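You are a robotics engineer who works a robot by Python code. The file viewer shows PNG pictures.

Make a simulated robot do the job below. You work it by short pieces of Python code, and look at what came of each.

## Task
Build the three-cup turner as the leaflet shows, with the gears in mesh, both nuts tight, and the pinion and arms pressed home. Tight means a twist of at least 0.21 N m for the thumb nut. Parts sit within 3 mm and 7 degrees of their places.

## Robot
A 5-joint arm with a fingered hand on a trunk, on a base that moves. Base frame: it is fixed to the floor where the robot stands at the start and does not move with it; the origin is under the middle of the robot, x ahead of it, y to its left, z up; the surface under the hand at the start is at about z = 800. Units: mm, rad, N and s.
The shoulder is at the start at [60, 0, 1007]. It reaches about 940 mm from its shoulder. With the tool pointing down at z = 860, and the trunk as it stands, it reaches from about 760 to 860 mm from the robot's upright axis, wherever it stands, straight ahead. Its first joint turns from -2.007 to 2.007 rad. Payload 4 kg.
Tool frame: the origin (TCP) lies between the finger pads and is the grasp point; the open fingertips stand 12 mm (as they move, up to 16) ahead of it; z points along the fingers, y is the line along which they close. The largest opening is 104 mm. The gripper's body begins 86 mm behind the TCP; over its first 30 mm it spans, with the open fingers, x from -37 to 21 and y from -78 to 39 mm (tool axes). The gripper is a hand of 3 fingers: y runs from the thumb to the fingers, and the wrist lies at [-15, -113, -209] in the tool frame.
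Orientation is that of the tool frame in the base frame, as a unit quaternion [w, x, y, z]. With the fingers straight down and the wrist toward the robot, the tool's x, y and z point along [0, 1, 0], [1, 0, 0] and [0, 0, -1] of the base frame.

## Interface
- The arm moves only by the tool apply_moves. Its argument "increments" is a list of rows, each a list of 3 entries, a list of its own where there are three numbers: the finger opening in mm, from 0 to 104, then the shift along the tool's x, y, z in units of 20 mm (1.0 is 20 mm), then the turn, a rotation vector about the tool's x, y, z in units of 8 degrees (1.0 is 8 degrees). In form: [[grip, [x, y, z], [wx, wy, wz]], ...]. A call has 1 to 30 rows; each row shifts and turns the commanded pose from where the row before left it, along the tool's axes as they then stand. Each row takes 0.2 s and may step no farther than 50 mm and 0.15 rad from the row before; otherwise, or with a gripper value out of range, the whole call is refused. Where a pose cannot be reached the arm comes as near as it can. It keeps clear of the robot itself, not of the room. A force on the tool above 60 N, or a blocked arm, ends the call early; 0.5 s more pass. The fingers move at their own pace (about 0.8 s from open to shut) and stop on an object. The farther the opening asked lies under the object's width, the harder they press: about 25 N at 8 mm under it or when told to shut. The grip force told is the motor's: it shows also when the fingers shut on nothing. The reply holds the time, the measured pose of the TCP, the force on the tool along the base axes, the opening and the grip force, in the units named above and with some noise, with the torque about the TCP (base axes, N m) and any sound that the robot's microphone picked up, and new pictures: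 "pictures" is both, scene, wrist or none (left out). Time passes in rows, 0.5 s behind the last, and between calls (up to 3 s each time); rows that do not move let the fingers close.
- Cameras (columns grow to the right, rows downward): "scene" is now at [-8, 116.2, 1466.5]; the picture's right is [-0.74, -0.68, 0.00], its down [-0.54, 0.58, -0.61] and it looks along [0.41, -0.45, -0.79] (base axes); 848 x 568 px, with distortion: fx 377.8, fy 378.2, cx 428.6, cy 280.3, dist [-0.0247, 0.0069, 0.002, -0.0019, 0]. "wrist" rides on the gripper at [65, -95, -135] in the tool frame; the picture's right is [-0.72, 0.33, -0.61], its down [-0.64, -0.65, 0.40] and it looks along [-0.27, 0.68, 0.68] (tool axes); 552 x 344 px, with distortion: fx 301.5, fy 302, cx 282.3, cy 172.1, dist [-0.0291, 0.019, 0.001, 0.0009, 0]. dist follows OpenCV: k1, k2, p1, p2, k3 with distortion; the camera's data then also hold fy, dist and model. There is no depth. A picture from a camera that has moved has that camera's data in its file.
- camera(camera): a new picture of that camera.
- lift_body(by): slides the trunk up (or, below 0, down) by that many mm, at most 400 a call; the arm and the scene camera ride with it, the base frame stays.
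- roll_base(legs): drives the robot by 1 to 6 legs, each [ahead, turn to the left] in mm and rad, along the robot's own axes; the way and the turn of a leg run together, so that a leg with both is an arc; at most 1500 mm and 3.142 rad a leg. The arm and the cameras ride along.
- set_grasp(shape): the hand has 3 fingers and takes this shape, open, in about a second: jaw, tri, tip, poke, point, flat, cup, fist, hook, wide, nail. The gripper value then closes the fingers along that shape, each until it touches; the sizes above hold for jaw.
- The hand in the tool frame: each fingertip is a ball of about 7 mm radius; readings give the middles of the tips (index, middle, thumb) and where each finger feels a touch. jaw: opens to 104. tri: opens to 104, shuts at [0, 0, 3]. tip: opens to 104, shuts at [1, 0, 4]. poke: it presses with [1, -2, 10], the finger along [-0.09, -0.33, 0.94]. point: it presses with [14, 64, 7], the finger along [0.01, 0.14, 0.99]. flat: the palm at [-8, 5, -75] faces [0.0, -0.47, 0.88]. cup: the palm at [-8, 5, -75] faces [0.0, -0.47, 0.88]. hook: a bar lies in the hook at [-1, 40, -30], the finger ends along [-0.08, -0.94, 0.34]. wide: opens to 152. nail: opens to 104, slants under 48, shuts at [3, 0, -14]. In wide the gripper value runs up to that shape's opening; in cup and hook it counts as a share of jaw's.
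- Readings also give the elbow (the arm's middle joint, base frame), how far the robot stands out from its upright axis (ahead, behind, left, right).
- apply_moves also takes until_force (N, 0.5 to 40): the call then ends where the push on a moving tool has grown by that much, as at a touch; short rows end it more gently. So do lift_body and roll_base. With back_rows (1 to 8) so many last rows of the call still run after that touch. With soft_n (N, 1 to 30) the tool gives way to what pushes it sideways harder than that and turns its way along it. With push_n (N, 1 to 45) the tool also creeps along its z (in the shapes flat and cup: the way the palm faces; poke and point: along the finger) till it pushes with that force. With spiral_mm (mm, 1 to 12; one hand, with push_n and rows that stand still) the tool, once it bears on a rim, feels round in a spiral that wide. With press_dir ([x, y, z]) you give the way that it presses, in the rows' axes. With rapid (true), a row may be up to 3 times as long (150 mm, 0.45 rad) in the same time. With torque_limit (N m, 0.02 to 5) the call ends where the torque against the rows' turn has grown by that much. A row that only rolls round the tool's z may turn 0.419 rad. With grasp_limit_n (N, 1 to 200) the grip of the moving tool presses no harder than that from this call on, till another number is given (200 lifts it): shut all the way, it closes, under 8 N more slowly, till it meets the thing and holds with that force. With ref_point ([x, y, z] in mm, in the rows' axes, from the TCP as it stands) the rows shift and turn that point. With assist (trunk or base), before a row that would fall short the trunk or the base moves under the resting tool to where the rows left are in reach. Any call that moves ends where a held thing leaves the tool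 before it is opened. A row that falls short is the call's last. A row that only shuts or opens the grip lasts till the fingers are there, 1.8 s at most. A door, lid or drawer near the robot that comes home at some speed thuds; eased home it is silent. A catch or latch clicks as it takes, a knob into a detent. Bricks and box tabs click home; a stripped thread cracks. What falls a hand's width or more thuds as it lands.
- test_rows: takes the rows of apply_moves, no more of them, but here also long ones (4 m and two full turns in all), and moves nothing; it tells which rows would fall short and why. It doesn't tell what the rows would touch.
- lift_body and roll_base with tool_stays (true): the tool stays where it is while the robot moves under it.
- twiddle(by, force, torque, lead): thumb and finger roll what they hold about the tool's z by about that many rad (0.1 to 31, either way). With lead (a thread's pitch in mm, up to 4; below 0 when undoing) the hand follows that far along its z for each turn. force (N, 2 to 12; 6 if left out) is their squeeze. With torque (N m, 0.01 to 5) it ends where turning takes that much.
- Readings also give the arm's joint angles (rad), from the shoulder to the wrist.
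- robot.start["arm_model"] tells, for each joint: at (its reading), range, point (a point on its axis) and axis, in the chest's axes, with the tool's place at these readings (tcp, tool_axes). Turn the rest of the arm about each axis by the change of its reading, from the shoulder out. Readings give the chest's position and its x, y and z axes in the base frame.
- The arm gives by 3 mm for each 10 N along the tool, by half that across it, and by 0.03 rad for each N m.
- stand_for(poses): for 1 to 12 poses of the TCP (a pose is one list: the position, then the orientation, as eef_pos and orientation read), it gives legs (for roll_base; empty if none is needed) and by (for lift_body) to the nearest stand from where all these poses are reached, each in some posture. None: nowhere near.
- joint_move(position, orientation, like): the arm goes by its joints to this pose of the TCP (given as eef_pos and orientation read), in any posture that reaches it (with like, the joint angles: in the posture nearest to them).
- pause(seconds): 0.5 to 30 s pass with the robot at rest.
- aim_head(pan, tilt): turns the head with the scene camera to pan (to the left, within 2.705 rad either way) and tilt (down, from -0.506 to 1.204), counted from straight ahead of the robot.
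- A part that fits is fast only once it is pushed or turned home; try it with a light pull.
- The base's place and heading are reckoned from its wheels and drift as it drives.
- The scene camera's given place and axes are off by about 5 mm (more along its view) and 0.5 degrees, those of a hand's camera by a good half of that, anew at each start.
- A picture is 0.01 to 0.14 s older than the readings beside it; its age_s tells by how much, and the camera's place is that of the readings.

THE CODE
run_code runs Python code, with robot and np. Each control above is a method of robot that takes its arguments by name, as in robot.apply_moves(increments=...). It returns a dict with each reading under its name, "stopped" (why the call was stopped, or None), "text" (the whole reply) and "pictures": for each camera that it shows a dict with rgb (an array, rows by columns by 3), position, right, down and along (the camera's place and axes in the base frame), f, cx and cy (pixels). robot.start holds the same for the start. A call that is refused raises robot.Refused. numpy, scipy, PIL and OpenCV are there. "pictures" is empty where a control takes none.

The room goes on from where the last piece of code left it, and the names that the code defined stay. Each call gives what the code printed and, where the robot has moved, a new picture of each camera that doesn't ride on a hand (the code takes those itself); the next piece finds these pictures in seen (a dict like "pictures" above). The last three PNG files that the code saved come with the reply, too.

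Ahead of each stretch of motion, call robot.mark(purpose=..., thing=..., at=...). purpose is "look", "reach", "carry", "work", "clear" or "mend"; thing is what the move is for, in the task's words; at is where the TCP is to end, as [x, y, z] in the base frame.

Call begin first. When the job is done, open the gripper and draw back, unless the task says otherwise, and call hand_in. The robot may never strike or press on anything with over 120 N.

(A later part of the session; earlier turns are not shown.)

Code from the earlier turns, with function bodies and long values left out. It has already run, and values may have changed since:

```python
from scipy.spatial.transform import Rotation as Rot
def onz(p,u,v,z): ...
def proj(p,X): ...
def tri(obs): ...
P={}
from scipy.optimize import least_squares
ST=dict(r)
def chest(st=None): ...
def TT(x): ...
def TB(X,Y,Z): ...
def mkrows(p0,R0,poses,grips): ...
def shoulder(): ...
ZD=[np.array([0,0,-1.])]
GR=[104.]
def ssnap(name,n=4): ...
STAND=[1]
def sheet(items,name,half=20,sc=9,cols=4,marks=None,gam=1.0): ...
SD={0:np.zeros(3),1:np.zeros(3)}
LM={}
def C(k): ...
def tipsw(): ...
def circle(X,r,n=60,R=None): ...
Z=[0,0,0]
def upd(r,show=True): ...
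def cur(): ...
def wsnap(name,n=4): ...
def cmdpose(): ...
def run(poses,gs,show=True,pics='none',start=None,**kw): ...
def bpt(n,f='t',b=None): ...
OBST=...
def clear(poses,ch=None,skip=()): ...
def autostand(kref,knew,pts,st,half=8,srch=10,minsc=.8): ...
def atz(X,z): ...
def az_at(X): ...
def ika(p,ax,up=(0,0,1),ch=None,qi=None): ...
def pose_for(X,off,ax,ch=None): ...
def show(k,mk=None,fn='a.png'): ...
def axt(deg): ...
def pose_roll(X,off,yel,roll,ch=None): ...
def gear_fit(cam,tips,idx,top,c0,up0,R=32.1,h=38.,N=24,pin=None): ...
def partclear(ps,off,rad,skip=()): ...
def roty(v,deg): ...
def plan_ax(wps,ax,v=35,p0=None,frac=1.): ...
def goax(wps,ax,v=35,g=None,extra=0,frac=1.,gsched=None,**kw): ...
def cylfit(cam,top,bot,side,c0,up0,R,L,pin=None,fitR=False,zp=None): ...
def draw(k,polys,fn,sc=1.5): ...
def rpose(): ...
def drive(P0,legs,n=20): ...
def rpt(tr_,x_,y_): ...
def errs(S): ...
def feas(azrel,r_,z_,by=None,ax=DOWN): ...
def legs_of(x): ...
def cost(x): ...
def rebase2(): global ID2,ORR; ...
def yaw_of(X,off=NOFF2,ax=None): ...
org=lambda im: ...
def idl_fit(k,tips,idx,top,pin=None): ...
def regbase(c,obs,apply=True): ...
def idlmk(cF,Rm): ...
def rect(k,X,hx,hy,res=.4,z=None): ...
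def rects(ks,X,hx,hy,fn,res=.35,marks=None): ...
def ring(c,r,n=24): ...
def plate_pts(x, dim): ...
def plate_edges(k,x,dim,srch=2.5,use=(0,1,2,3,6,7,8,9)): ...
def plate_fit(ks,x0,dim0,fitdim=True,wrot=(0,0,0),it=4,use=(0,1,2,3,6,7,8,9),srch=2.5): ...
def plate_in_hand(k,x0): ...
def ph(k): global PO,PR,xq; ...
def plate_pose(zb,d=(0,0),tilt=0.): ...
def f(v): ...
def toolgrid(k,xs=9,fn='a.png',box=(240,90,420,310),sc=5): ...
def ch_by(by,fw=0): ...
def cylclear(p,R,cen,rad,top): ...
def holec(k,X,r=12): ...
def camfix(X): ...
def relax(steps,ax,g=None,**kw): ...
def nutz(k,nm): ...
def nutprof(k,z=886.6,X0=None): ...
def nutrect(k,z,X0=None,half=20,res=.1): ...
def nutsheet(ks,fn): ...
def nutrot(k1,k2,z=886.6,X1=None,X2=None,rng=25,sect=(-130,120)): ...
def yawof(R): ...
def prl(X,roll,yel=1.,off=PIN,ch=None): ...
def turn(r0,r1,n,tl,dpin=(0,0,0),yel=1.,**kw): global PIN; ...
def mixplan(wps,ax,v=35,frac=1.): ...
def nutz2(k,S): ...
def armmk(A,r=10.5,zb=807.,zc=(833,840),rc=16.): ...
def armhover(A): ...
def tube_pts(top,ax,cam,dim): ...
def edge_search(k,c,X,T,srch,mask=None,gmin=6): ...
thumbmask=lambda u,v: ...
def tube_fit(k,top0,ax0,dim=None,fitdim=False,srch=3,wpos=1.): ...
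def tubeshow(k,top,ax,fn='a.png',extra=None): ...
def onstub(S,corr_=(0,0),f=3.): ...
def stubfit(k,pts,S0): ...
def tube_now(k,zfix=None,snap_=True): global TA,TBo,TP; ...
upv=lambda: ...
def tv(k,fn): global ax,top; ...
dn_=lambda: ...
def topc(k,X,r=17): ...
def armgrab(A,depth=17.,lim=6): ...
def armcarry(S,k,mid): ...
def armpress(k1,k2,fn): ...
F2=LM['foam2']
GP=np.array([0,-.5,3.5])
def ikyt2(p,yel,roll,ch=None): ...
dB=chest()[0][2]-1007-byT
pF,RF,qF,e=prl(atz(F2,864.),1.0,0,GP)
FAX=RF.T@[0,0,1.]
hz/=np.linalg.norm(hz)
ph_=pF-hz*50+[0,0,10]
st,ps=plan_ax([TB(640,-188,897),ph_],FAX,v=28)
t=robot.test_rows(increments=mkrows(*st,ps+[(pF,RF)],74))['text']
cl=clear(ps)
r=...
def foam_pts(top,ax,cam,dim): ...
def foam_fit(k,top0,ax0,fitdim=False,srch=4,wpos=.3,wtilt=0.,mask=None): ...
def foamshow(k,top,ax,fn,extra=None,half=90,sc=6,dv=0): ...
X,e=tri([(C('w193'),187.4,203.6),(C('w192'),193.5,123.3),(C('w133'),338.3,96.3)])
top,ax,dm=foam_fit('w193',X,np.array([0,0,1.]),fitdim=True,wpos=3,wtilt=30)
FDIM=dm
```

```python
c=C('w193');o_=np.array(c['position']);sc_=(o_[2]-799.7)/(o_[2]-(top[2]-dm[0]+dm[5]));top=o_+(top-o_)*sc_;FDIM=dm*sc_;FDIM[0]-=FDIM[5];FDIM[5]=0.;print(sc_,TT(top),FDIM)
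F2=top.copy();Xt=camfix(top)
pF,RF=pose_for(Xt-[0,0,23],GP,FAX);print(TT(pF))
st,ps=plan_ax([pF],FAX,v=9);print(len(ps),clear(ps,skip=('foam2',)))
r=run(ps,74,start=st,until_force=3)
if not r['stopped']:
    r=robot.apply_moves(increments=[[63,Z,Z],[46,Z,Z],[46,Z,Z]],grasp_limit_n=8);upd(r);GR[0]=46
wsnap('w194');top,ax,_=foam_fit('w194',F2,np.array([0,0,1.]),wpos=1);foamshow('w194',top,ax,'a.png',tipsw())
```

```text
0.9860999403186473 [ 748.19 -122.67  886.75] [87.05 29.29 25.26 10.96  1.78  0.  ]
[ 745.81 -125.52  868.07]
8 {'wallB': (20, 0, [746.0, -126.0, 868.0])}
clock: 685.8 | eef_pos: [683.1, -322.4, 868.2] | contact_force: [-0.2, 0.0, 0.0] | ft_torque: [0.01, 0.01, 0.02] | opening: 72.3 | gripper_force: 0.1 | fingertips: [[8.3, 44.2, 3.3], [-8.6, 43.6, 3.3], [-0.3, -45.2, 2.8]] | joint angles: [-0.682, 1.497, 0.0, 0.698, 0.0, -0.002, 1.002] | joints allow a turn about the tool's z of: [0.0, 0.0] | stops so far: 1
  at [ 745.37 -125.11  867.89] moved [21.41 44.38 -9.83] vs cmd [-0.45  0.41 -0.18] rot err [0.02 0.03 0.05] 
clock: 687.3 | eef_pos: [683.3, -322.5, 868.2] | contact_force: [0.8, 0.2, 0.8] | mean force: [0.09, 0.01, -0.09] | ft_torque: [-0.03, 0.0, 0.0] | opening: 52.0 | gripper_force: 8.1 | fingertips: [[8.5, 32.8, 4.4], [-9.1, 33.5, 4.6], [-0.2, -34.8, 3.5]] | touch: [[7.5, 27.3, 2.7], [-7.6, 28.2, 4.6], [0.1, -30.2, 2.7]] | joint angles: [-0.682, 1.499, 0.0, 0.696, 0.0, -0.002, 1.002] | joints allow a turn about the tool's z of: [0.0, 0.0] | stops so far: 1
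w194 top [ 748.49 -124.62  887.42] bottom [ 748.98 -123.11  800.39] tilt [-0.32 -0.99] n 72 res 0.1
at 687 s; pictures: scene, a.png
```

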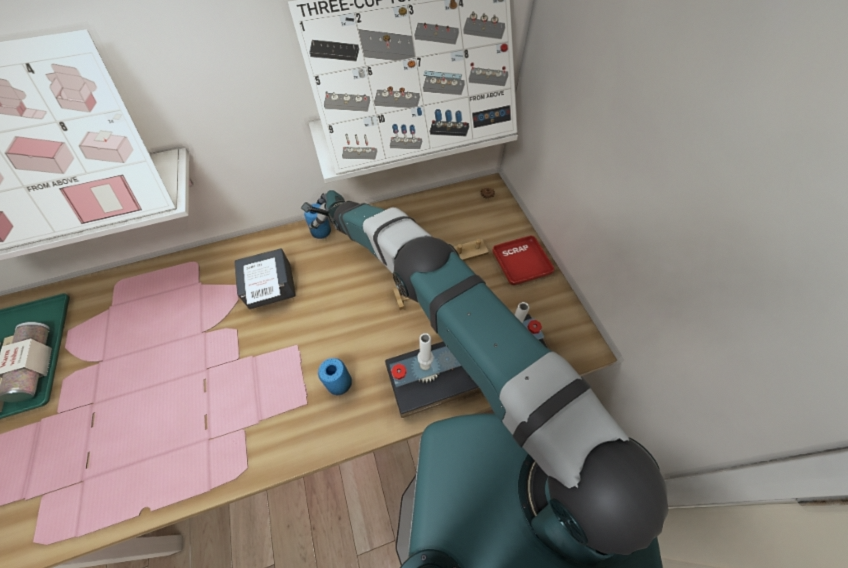

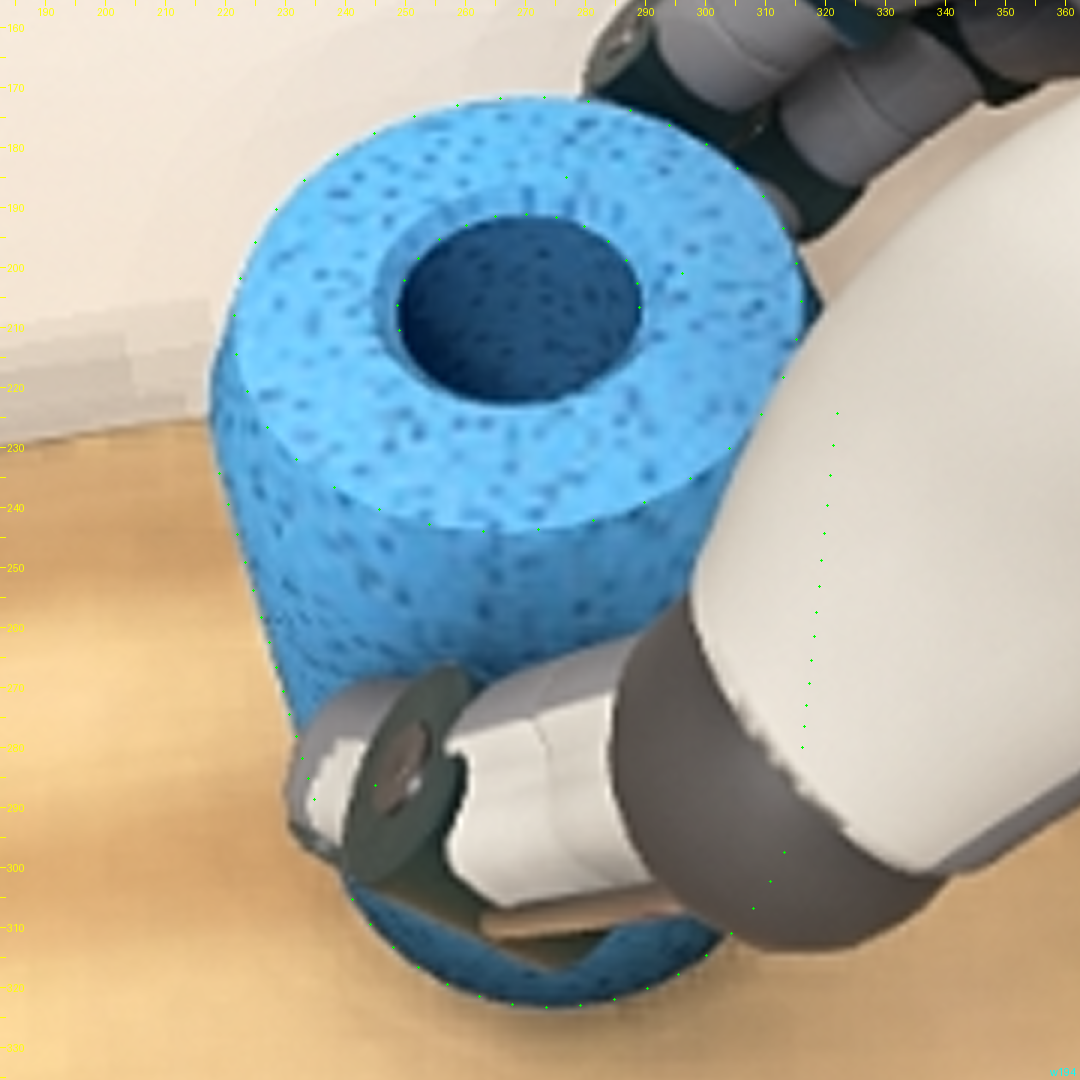

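```python
p_,R_=cur();FP=R_.T@(top-p_);FA=R_.T@ax;FB=FP-FDIM[0]*FA;print(FP,FA,FB)
robot.mark(purpose='carry',thing='foam',at=[float(x) for x in bpt('aR',985.)])
st,ps=plan_ax([p_+[0,0,10],TB(680,-150,890),TB(540,-192,900)],FAX,v=24);print(len(ps),clear(ps,skip=('foam2',)),partclear(ps,FB,30,skip=('foam2',)))
r=run(ps,46,start=st);ZD[0]=ps[-1][1][:,2]
def foam_now(k,**kw):
    global FP,FA,FB
    wsnap(k);p_,R_=cur();top,ax,_=foam_fit(k,p_+R_@FP,R_@FA,wpos=2,**kw);FP=R_.T@(top-p_);FA=R_.T@ax;FB=FP-FDIM[0]*FA;print('  in hand',FP,FA);return top,ax
top,ax=foam_now('w195');OBST.pop('foam2')
c0,Rc0=chest();byn=c0[2]-1007
def emul(X,off,axh,back,by,roll=None):
    sh=Rc0@[back,0,0]-[0,0,by-byn];Xe=X+sh
    try: p,R=pose_for(Xe,off,axh)
    except AssertionError: return 'noIK'
    q=ika(p,axh)[0];mid=p+atz(p-shoulder(),0)*.5;Rm=ika(mid,axh)[1]
    t=robot.test_rows(increments=mkrows(*cmdpose()[:2],[(mid,Rm),(p,R)],46))['text'];return ('ok %.2f'%q[2]) if t.startswith('every') else t[17:75]
for back in (60,100,130):
    for by in (380,461):
        print(back,by,[emul(bpt('aR',z),FB,FA,back,by) for z in (1022.,915.)],[emul(bpt(n,z),np.array([0,0,67.]),axt(0),back,by) for n in ('aM','aL') for z in (1022.,915.)],emul(atz(LM['foam1'],800.),np.array([0,0,67.]),axt(0),back,by))
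```

```text
[ 14.94   2.42 -13.2 ] [ 0.67  0.   -0.74] [-43.49   2.23  51.32]
12 {'wallB': (21, 0, [745.0, -125.0, 879.0])} {}
clock: 690.1 | eef_pos: [468.3, -333.4, 901.4] | contact_force: [-0.6, -0.3, -0.7] | ft_torque: [-0.05, 0.02, -0.01] | opening: 51.7 | gripper_force: 8.0 | fingertips: [[8.5, 32.8, 4.4], [-9.1, 33.5, 4.6], [-0.2, -34.8, 3.5]] | touch: [[7.2, 28.0, 3.5], [-8.1, 28.0, 3.9], [0.6, -29.3, 2.3]] | joint angles: [-0.66, 0.934, 0.0, 1.911, 0.0, -0.654, 0.998] | joints allow a turn about the tool's z of: [0.0, 0.0] | stops so far: 1
  at [ 540.92 -192.61  900.45] moved [-204.55  -67.49   32.88] vs cmd [ 0.92 -0.61  0.45] rot err [-0.04 -0.   -0.06] 
w195 top [ 543.64 -192.57  920.14] bottom [ 545.27 -189.45  833.16] tilt [-1.08 -2.05] n 72 res 0.11 
  in hand [ 14.45   2.38 -13.43] [ 0.65  0.   -0.76]
60 380 ['noIK', 'ok 2.40'] ['noIK', " row 1 (row 1: the arm can't take that pose from this post", 'noIK', " row 1 (row 1: the arm can't take that pose from this post"]  row 1, 2 (row 1: the arm is stretched; short by 227.0 mm 
60 461 ['ok 2.47', 'ok 2.18'] [" row 1 (row 1: the arm can't take that pose from this post", " row 1 (row 1: the arm can't take that pose from this post", " row 1 (row 1: the arm can't take that pose from this post", " row 1 (row 1: the arm can't take that pose from this post"]  row 1, 2 (row 1: the arm is stretched; short by 260.0 mm 
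100 380 ['ok 2.54', 'ok 2.32'] [" row 1 (row 1: the arm can't take that pose from this post", " row 1 (row 1: the arm can't take that pose from this post", " row 1 (row 1: the arm can't take that pose from this post", " row 1 (row 1: the arm can't take that pose from this post"]  row 1, 2 (row 1: the arm is stretched; short by 277.0 mm 
100 461 ['ok 2.38', 'ok 2.10'] [" row 1 (row 1: the arm can't take that pose from this post", " row 1 (row 1: the arm can't take that pose from this post", " row 1 (row 1: the arm can't take that pose from this post", " row 1 (row 1: the arm can't take that pose from this post"] noIK
130 380 ['ok 2.46', 'ok 2.25'] [" row 1 (row 1: the arm can't take that pose from this post", " row 1 (row 1: the arm can't take that pose from this post", " row 1 (row 1: the arm can't take that pose from this post", " row 1 (row 1: the arm can't take that pose from this post"]  row 1, 2 (row 1: the arm is stretched; short by 310.0 mm 
130 461 ['ok 2.31', 'ok 2.04'] [" row 1 (row 1: the arm can't take that pose from this post", " row 1 (row 1: the arm can't take that pose from this post", " row 1 (row 1: the arm can't take that pose from this post", " row 1 (row 1: the arm can't take that pose from this post"] noIK
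at 690 s; pictures: scene
```

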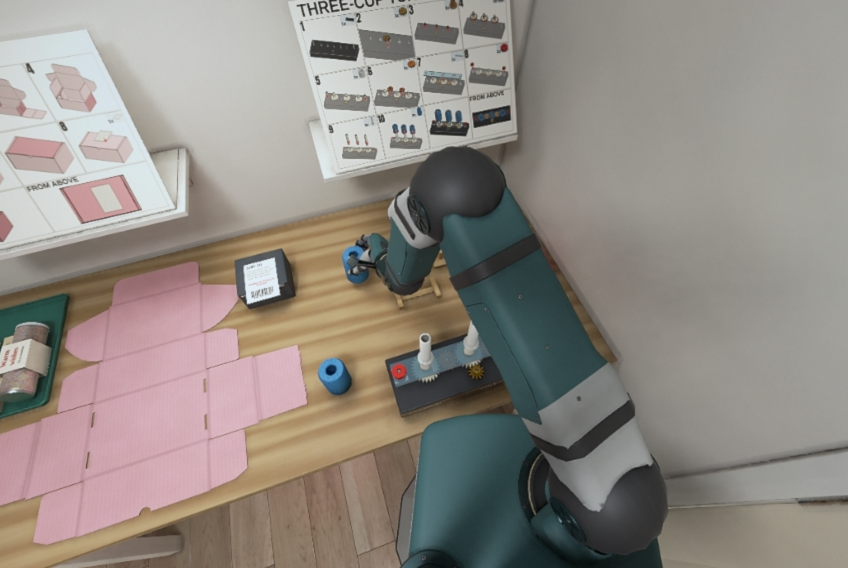

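```python
import inspect
from PIL import Image
print([k for k in P][-12:])
Image.fromarray(P['s26']['rgb']).resize((1696,1136),Image.LANCZOS).save('a.png')
Image.fromarray(P['s25']['rgb']).resize((1696,1136),Image.LANCZOS).save('b.png')
Image.fromarray(P['w195']['rgb']).resize((1104,688),Image.LANCZOS).save('c.png')
print(ST['text'] if 'text' in ST else ST.keys())
```

```text
['w185', 'w186', 'w187', 'w188', 'w189', 'w190', 'w191', 'w192', 's26', 'w193', 'w194', 'w195']
clock: 690.1
eef_pos: [468.3, -333.4, 901.4]
orientation: [-0.14, 0.859, 0.357, 0.34]
contact_force: [-0.6, -0.3, -0.7]
ft_torque: [-0.05, 0.02, -0.01]
opening: 51.7
gripper_force: 8.0
shape: tri
fingertips: [[8.5, 32.8, 4.4], [-9.1, 33.5, 4.6], [-0.2, -34.8, 3.5]]
touch: [[7.2, 28.0, 3.5], [-8.1, 28.0, 3.9], [0.6, -29.3, 2.3]]
joint angles: [-0.66, 0.934, 0.0, 1.911, 0.0, -0.654, 0.998]
elbow: [139.6, -356.0, 1370.5]
joints allow a turn about the tool's z of: [0.0, 0.0]
trunk travel left (down, up): [-710.0, 280.0]
robot x, y, heading: [-203.4, -304.9, -0.706]
stands out: [593.0, 286.0, 429.0, 326.0]
chest position: [-201.4, -302.0, 1198.8]
chest axes: [[0.7604, -0.6494, -0.0001], [0.6494, 0.7604, -0.0003], [0.0002, 0.0001, 1.0]]
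head pan, tilt: [0.099, 0.998]
stops so far: 1
at 690 s; pictures: a.png, b.png, c.png
```

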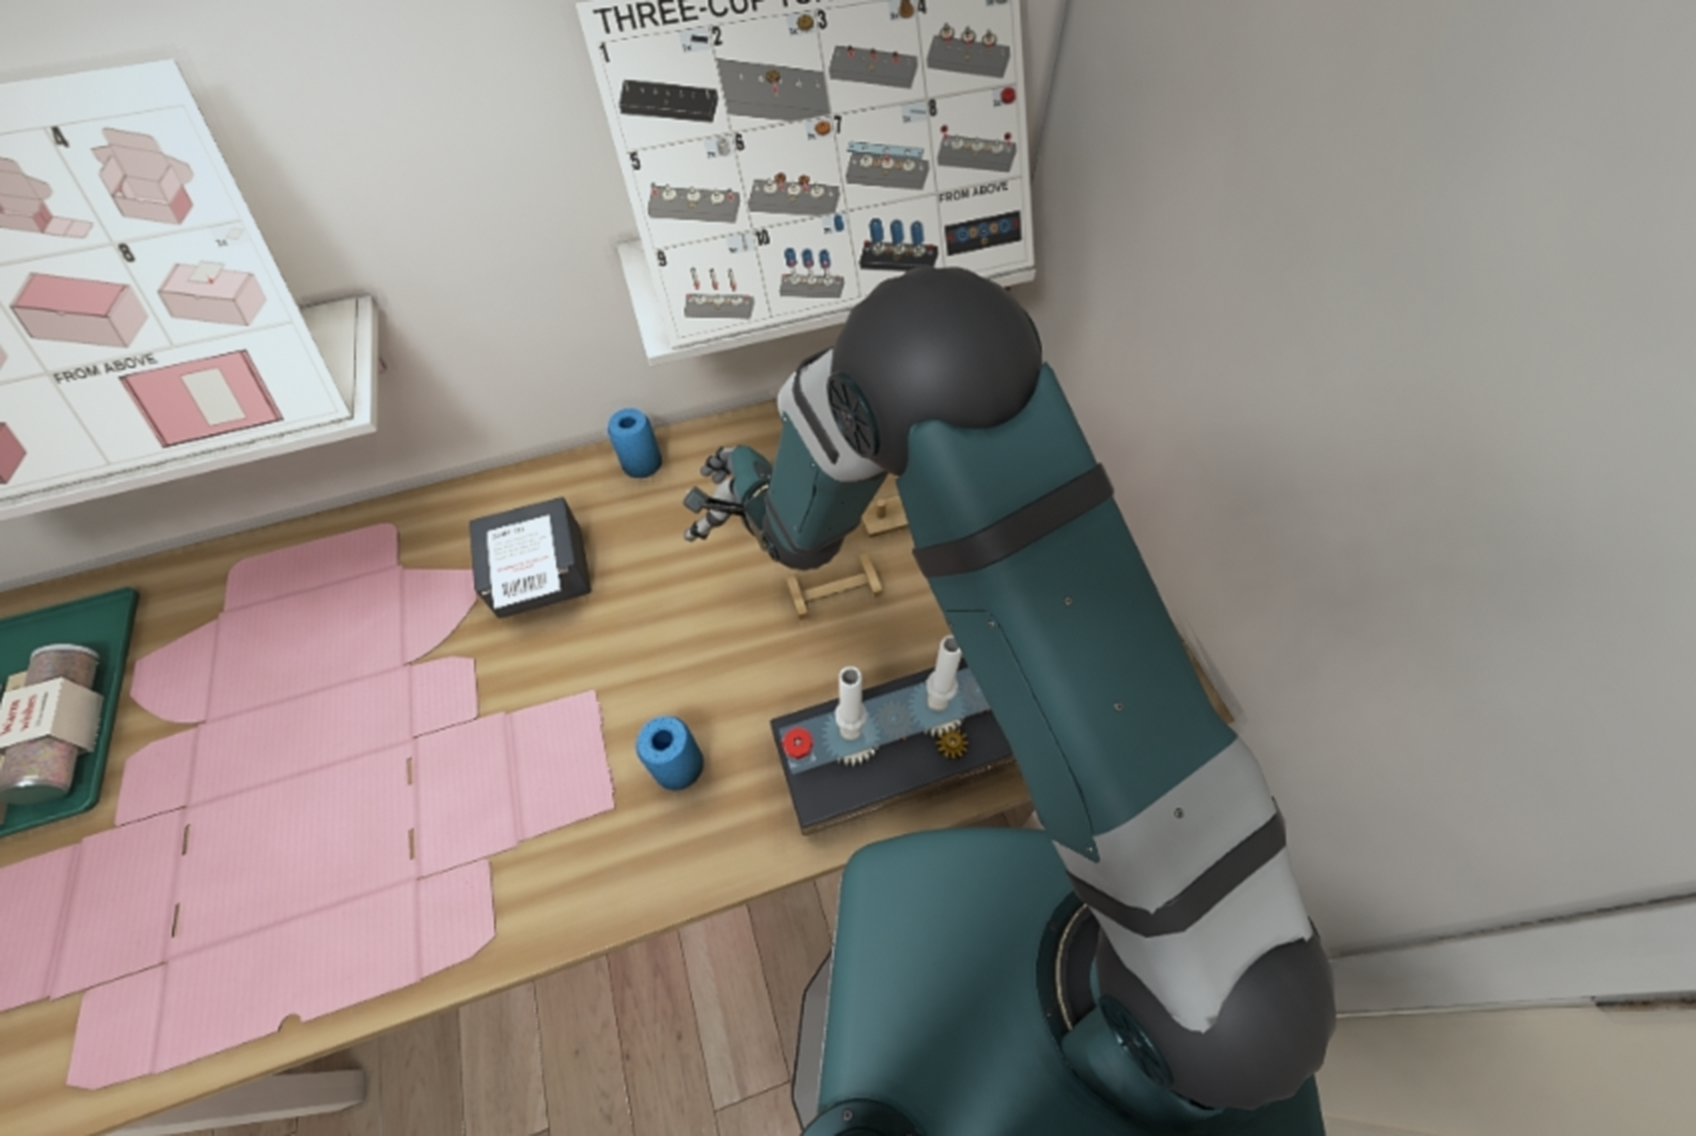

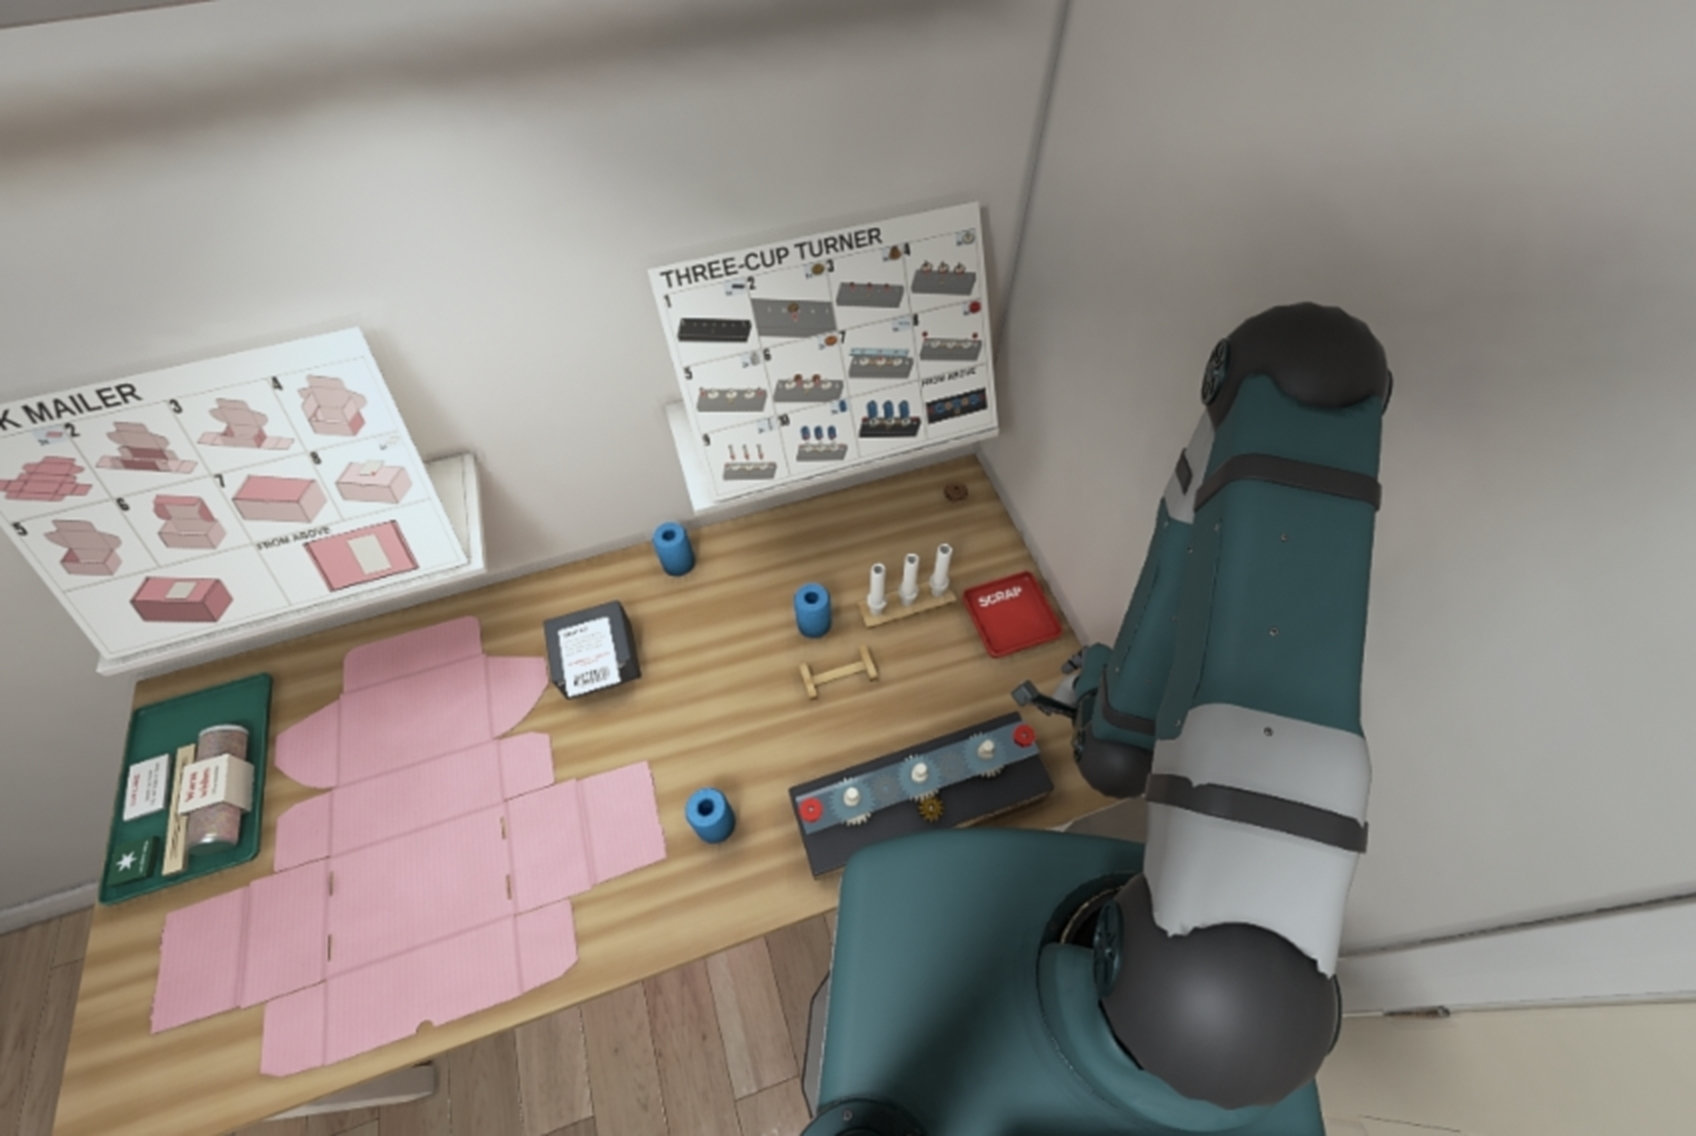

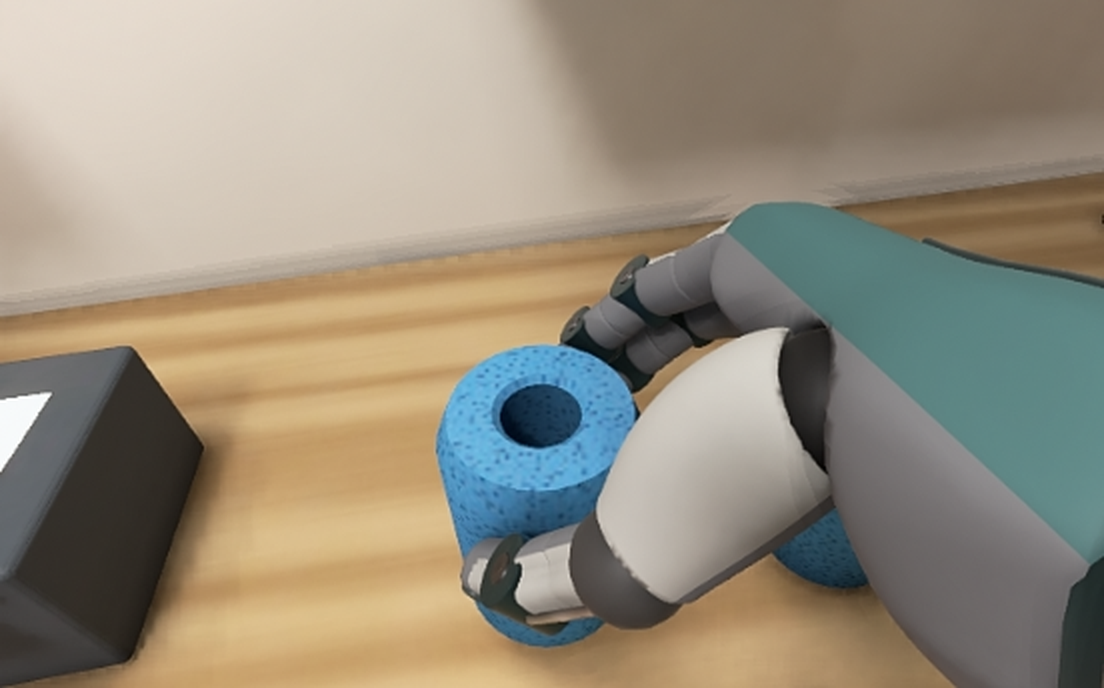

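```python
p,R=cmdpose()[:2]
c0,Rc0=chest();byn=c0[2]-1007;print(byn,TT(p),R.T@[0,0,1.])
ps=[(p+[0,0,dz],R) for dz in np.linspace(0,270,10)]
for (pp,RR) in ps[::3]:
    print(clear([(pp,RR)],ch=(c0+[0,0,pp[2]-p[2]],Rc0)))
def emul2(X,off,axh,back,by,v=45):
    sh=Rc0@[back,0,0]-[0,0,by-byn];Xe=X+sh
    try: p1,R1=pose_for(Xe,off,axh)
    except AssertionError: return 'noIK'
    st,ps=plan_ax([p1],axh,v=v)
    q=ika(p1,axh)[0]
    t=robot.test_rows(increments=mkrows(*st,ps,46)[:30])['text'];return ('ok %d rows q=%s'%(len(ps),q.round(2))) if t.startswith('every') else t[:260]
GPd=np.array([0,-.5,3.5]);axd=np.array([0,0,-1.])
offb=GPd+np.array([0,0,87-23.])
for back in (60,):
  for n,XY in dict(aM=(246.4,-372.6),aL=(247.3,-272),aR=(246,-473)).items():
    for z in (1022,915):
        print(back,n,z,emul2(TB(*XY,z),offb,axd,back,461))
  for n,XY in dict(f1=(554.5,-311),f3=(293,-81)).items():
    print(back,n,emul2(TB(*XY,800),offb,axd,back,461))
```

```text
191.79999999999995 [ 539.98 -191.88  899.88] [ 0.68  0.   -0.73]
{}
{}
{'shelfR': (40, 0, [540.0, -192.0, 1080.0])}
{'shelfR': (40, 0, [540.0, -192.0, 1170.0])}
60 aM 1022 ok 10 rows q=[-0.31  0.89  2.47 -0.87 -0.  ]
60 aM 915 ok 11 rows q=[-0.31  1.26  2.24 -1.   -0.  ]
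60 aL 1022 ok 10 rows q=[-0.59  0.89  2.45 -0.84 -0.  ]
60 aL 915 ok 10 rows q=[-0.59  1.25  2.22 -0.98 -0.  ]
60 aR 1022 ok 12 rows q=[-0.05  0.88  2.42 -0.81 -0.  ]
60 aR 915 ok 12 rows q=[-0.05  1.24  2.19 -0.94 -0.  ]
60 f1 ok 10 rows q=[-0.46  1.83  0.69 -0.03 -0.  ]
60 f3 ok 13 rows q=[-0.98  1.57  1.59 -0.66 -0.  ]
at 690 s; pictures: scene
```

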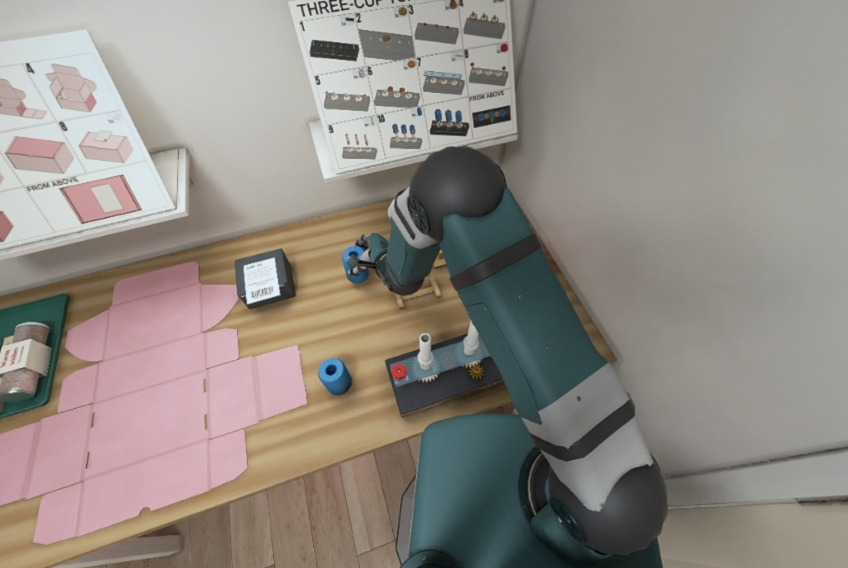

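```python
for b in (0,30,60):
    d=Rc0@[-b,0,0]
    print(b,clear([(p+d,R)],ch=(c0+d,Rc0)),partclear([(p+d,R)],FB,29))
d=Rc0@[-60,0,0]
for dz in (0,90,180,270):
    print(dz,clear([(p+d+[0,0,dz],R)],ch=(c0+d+[0,0,dz],Rc0)))
ssnap('s27')
print(SD)
show('s27',None,'a.png')
```

```text
0 {} {}
30 {} {}
60 {'tL': (26, 19, [485.0, -167.0, 900.0])} {}
0 {'tL': (26, 19, [485.0, -167.0, 900.0])}
90 {}
180 {}
270 {}
{0: array([-12.2 ,  12.17,  -7.57]), 1: array([-12.54,  10.57,  20.03]), 2: array([-12.23,   9.69,  21.54]), 3: array([ 0.29, -0.54, -0.76]), 4: array([0., 0., 0.])}
at 690 s; pictures: a.png
```

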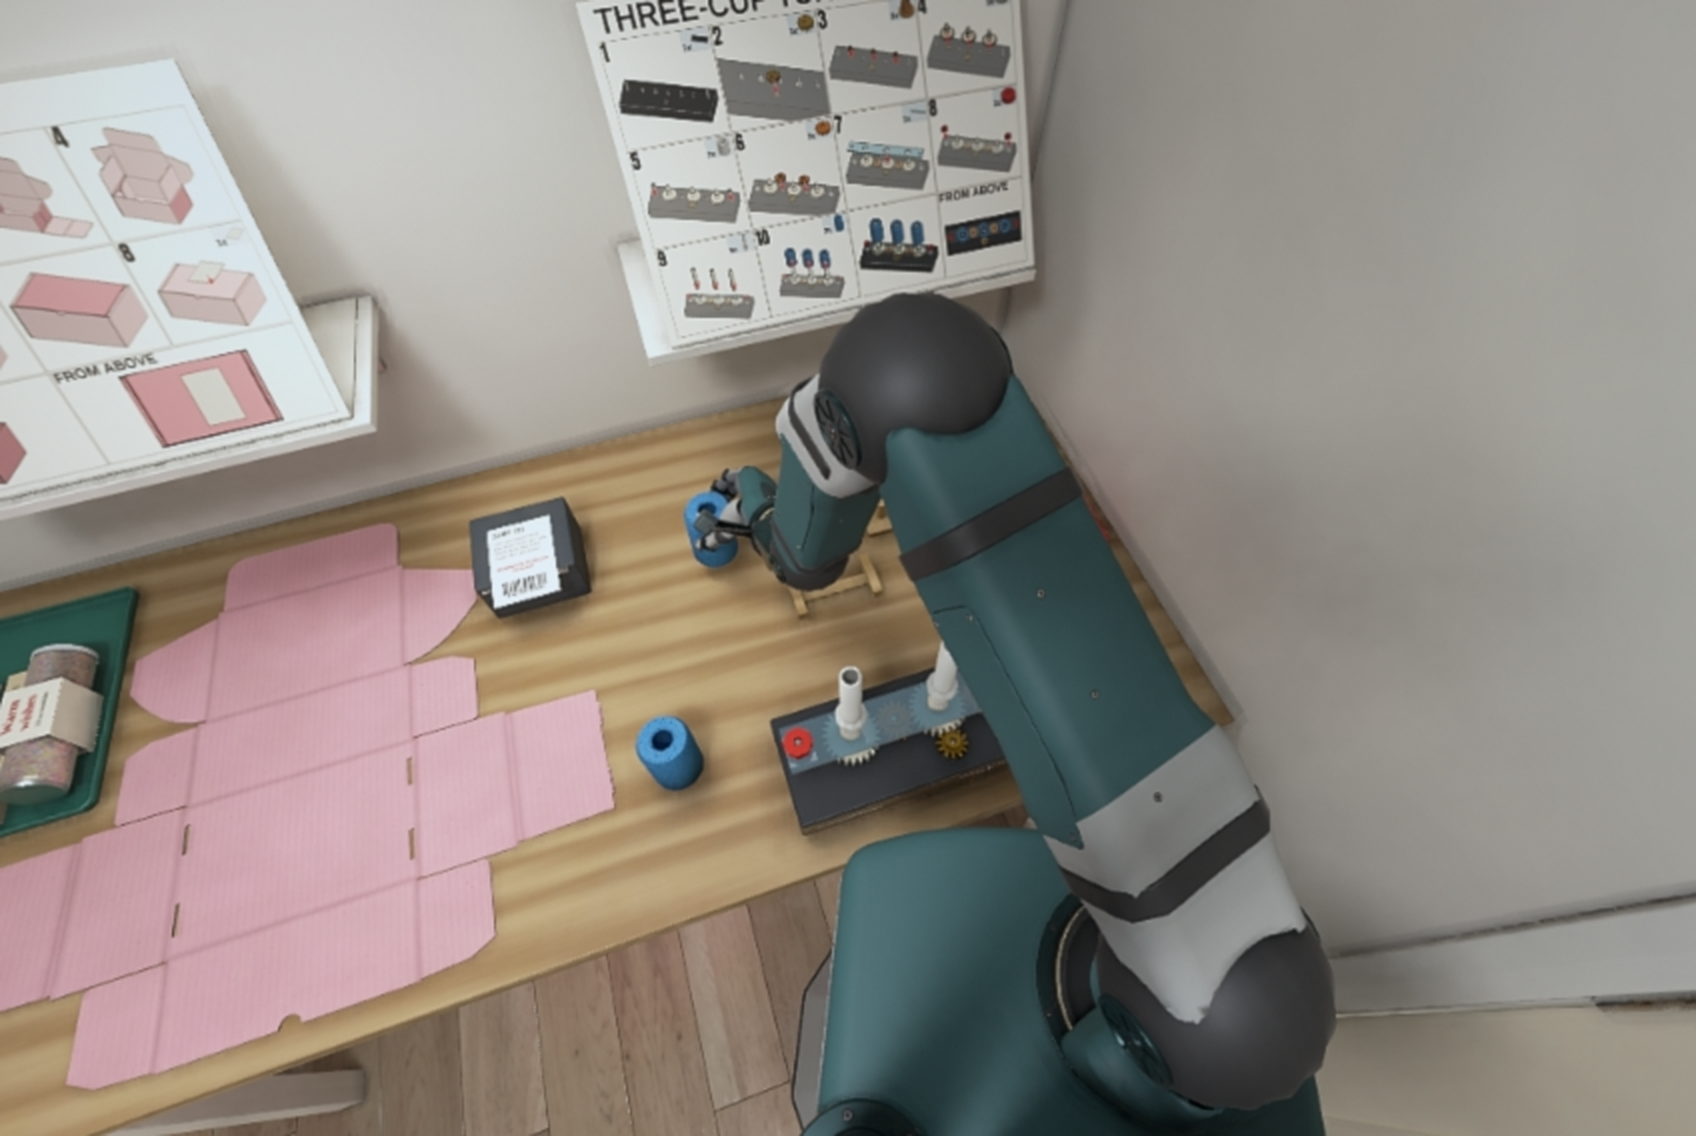

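```python
robot.mark(purpose='carry',thing='foam',at=[float(x) for x in TB(246,-473,1090)])
r=robot.lift_body(by=269);upd(r)
ssnap('s28');wsnap('w196')
r=robot.roll_base(legs=[[-60,0]]);upd(r)
STAND[0]=5;SD[5]=np.zeros(3)
ssnap('s29');show('s29',None,'b.png')
print(rpose(),TT(cur()[0]))
```

```text
clock: 693.9 | eef_pos: [468.4, -331.3, 1169.3] | contact_force: [0.0, 0.1, 0.6] | ft_torque: [0.02, 0.03, -0.01] | opening: 50.8 | gripper_force: 7.7 | fingertips: [[10.1, 32.3, 3.7], [-9.1, 33.5, 4.6], [-0.2, -34.8, 3.5]] | touch: [[8.1, 27.0, 3.0], [-8.9, 28.5, 4.0], [-0.7, -29.2, 2.4]] | joint angles: [-0.661, 0.927, 0.0, 1.911, 0.0, -0.648, 1.0] | stops so far: 1
clock: 695.5 | eef_pos: [421.6, -295.7, 1168.8] | contact_force: [-0.5, 0.0, 0.0] | ft_torque: [0.01, 0.0, -0.01] | opening: 50.9 | gripper_force: 8.0 | fingertips: [[8.4, 31.4, 4.3], [-9.1, 33.5, 4.6], [-0.2, -34.8, 3.5]] | touch: [[6.4, 27.8, 2.7], [-8.8, 28.3, 3.7], [-1.6, -29.3, 1.8]] | joint angles: [-0.661, 0.925, 0.0, 1.915, 0.0, -0.648, 1.0] | stops so far: 1
[-166.3  -319.61  -24.95] [ 486.57 -168.34 1169.24]
at 696 s; pictures: scene, b.png
```

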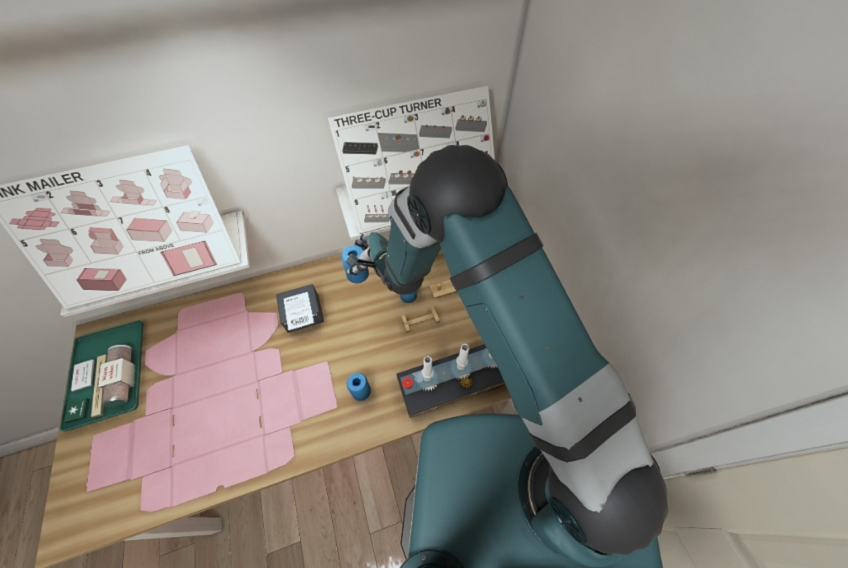

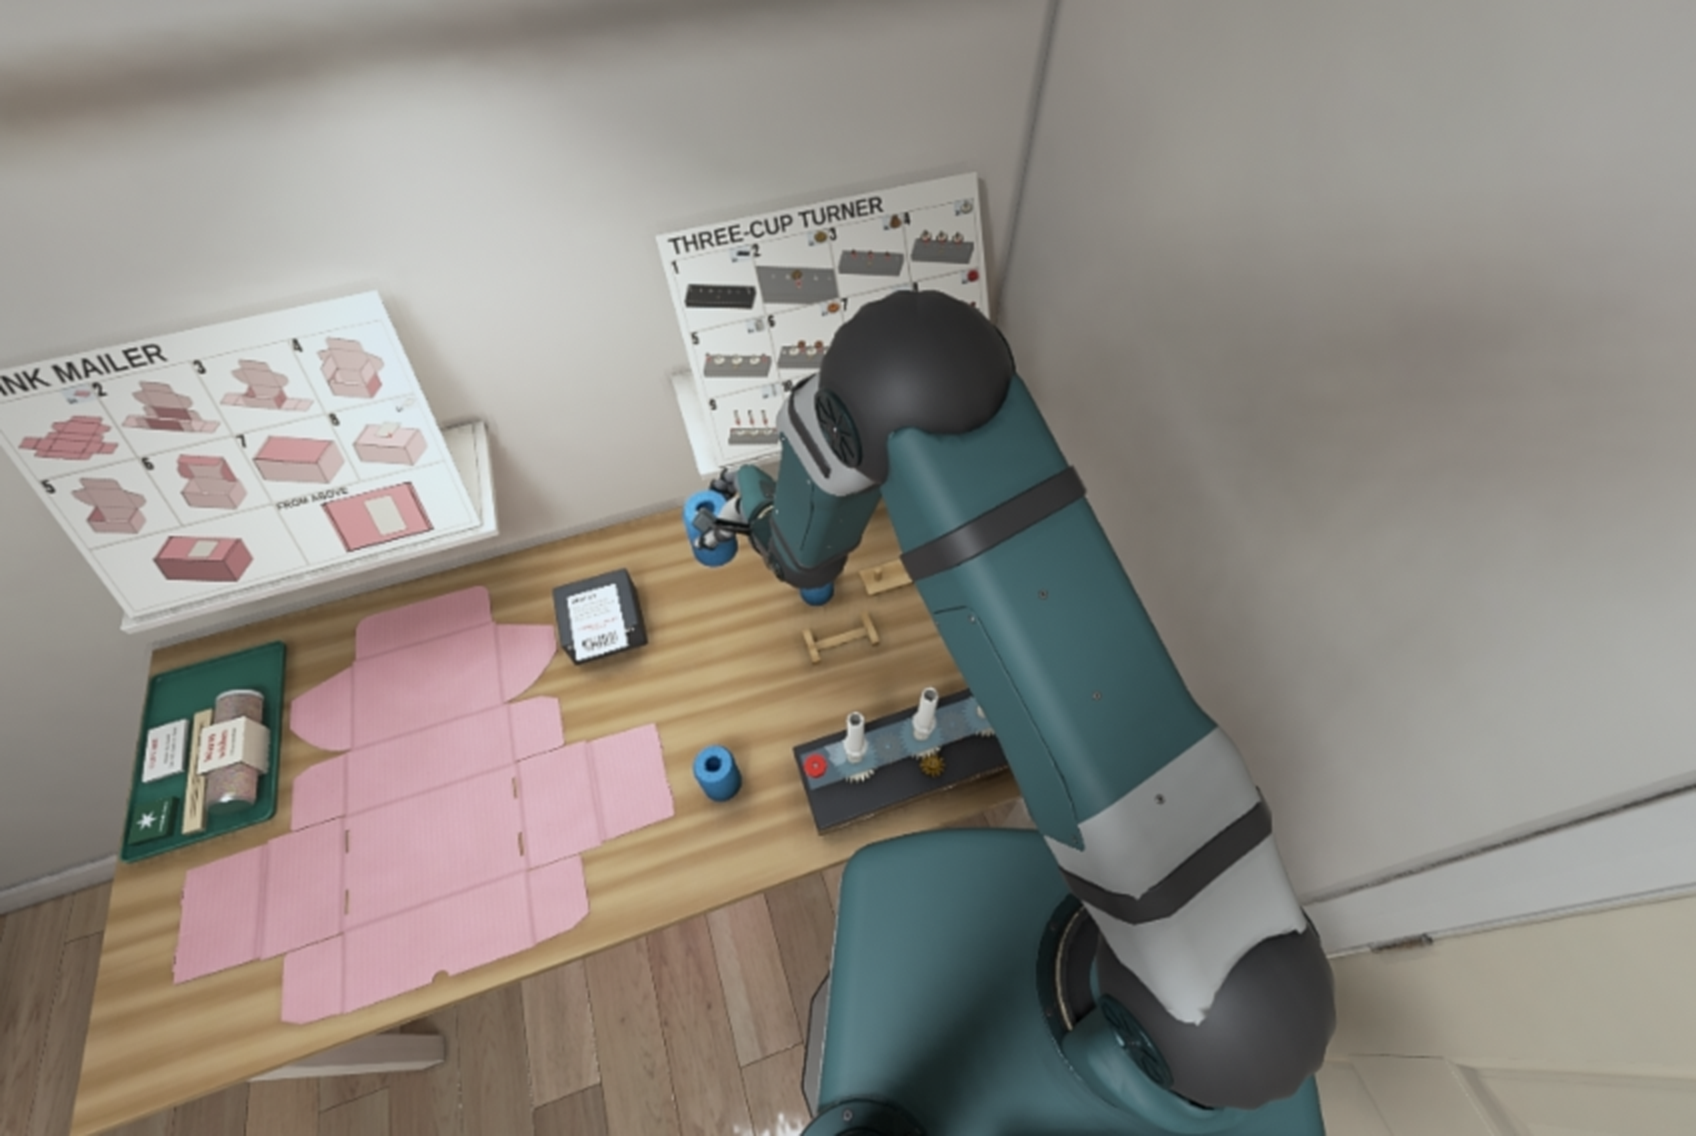

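```python
c=C('s29')
px=[(655,725,800),(672,816,800),(588,912,800),(441,972,800),(284,1020,800),(175,980,800),(488,590,800),(358,620,800),(556,700,800),(516,788,800),(520,843,800),(347,840,800),(347,900,800),(594,620,872),(715,765,887),(815,766,887),(932,764,858),(812,645,816),(870,630,816),(553,626,800),(150,820,812),(165,750,812)]
pts=[onz(c,u/2,v/2,z) for u,v,z in px]
ob=autostand('s28','s29',pts,5)
print(SD)
```

```text
stand 5 [ 0.68 -0.49  0.58] n 22 res [-0.   0.1 -0.1 -0.  -0.1  0.1 -0.1 -0.  -0.1 -0.   0.1  0.   0.   0.   0.1  0.  -0.   0.  -0.  -0.1  0.1  0.1  0.2  0.3 -0.1 -0.1  0.6 -0.1  0.  -0.   0.2
 -0.5 -0.1  0.  -0.  -0.  -0.1  0.  -0.2  0.4  0.  -0.   0.1  0. ]
{0: array([-12.2 ,  12.17,  -7.57]), 1: array([-12.54,  10.57,  20.03]), 2: array([-12.23,   9.69,  21.54]), 3: array([ 0.29, -0.54, -0.76]), 4: array([0., 0., 0.]), 5: array([ 0.68, -0.49,  0.58])}
at 696 s; pictures: none, as the robot has not moved
```

```python
f_=rebase2()
TUB={n:f_(TB(*xy,1008.5)) for n,xy in dict(R=(246.0,-473),M=(246.4,-372.6),L=(247.3,-272)).items()}
print({n:TT(x) for n,x in TUB.items()})
top,ax=foam_now('w197')
foamshow('w197',top,ax,'a.png')
Xb=atz(TUB['R'],1030)
p1,R1=pose_for(Xb,FB,FA)
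p0=cmdpose()[0]
st,ps=plan_ax([atz(p0*.45+p1*.55,p1[2]+45),p1],FA,v=40)
print(len(ps),[TT(a+b@FB).round().tolist() for a,b in ps])
print(clear(ps),partclear(ps,FB,29))
print(robot.test_rows(increments=mkrows(*st,ps,46))['text'])
print(ika(p1,FA)[0])
```

```text
{'R': array([ 244.94, -472.85, 1008.5 ]), 'M': array([ 245.39, -372.45, 1008.5 ]), 'L': array([ 246.35, -271.85, 1008.5 ])}
w197 top [ 489.55 -168.03 1188.73] bottom [ 489.46 -166.23 1101.7 ] tilt [ 0.06 -1.18] n 72 res 0.08 
  in hand [ 14.6    2.45 -13.02] [ 0.67  0.01 -0.74]
12 [[476.0, -181.0, 1101.0], [451.0, -210.0, 1098.0], [427.0, -240.0, 1093.0], [404.0, -271.0, 1088.0], [381.0, -301.0, 1082.0], [358.0, -332.0, 1076.0], [334.0, -362.0, 1068.0], [312.0, -392.0, 1059.0], [288.0, -422.0, 1050.0], [265.0, -450.0, 1039.0], [251.0, -466.0, 1033.0], [245.0, -473.0, 1030.0]]
{} {'tR': (19, [245.0, -473.0, 1030.0])}
every row is in reach
fingertips at the last pose, as now bent (base frame): [[117.0, -550.0, 1100.0], [104.0, -553.0, 1089.0], [102.0, -486.0, 1095.0]]
[ 0.01  1.15  2.49 -1.45  0.98]
at 696 s; pictures: scene, a.png
```

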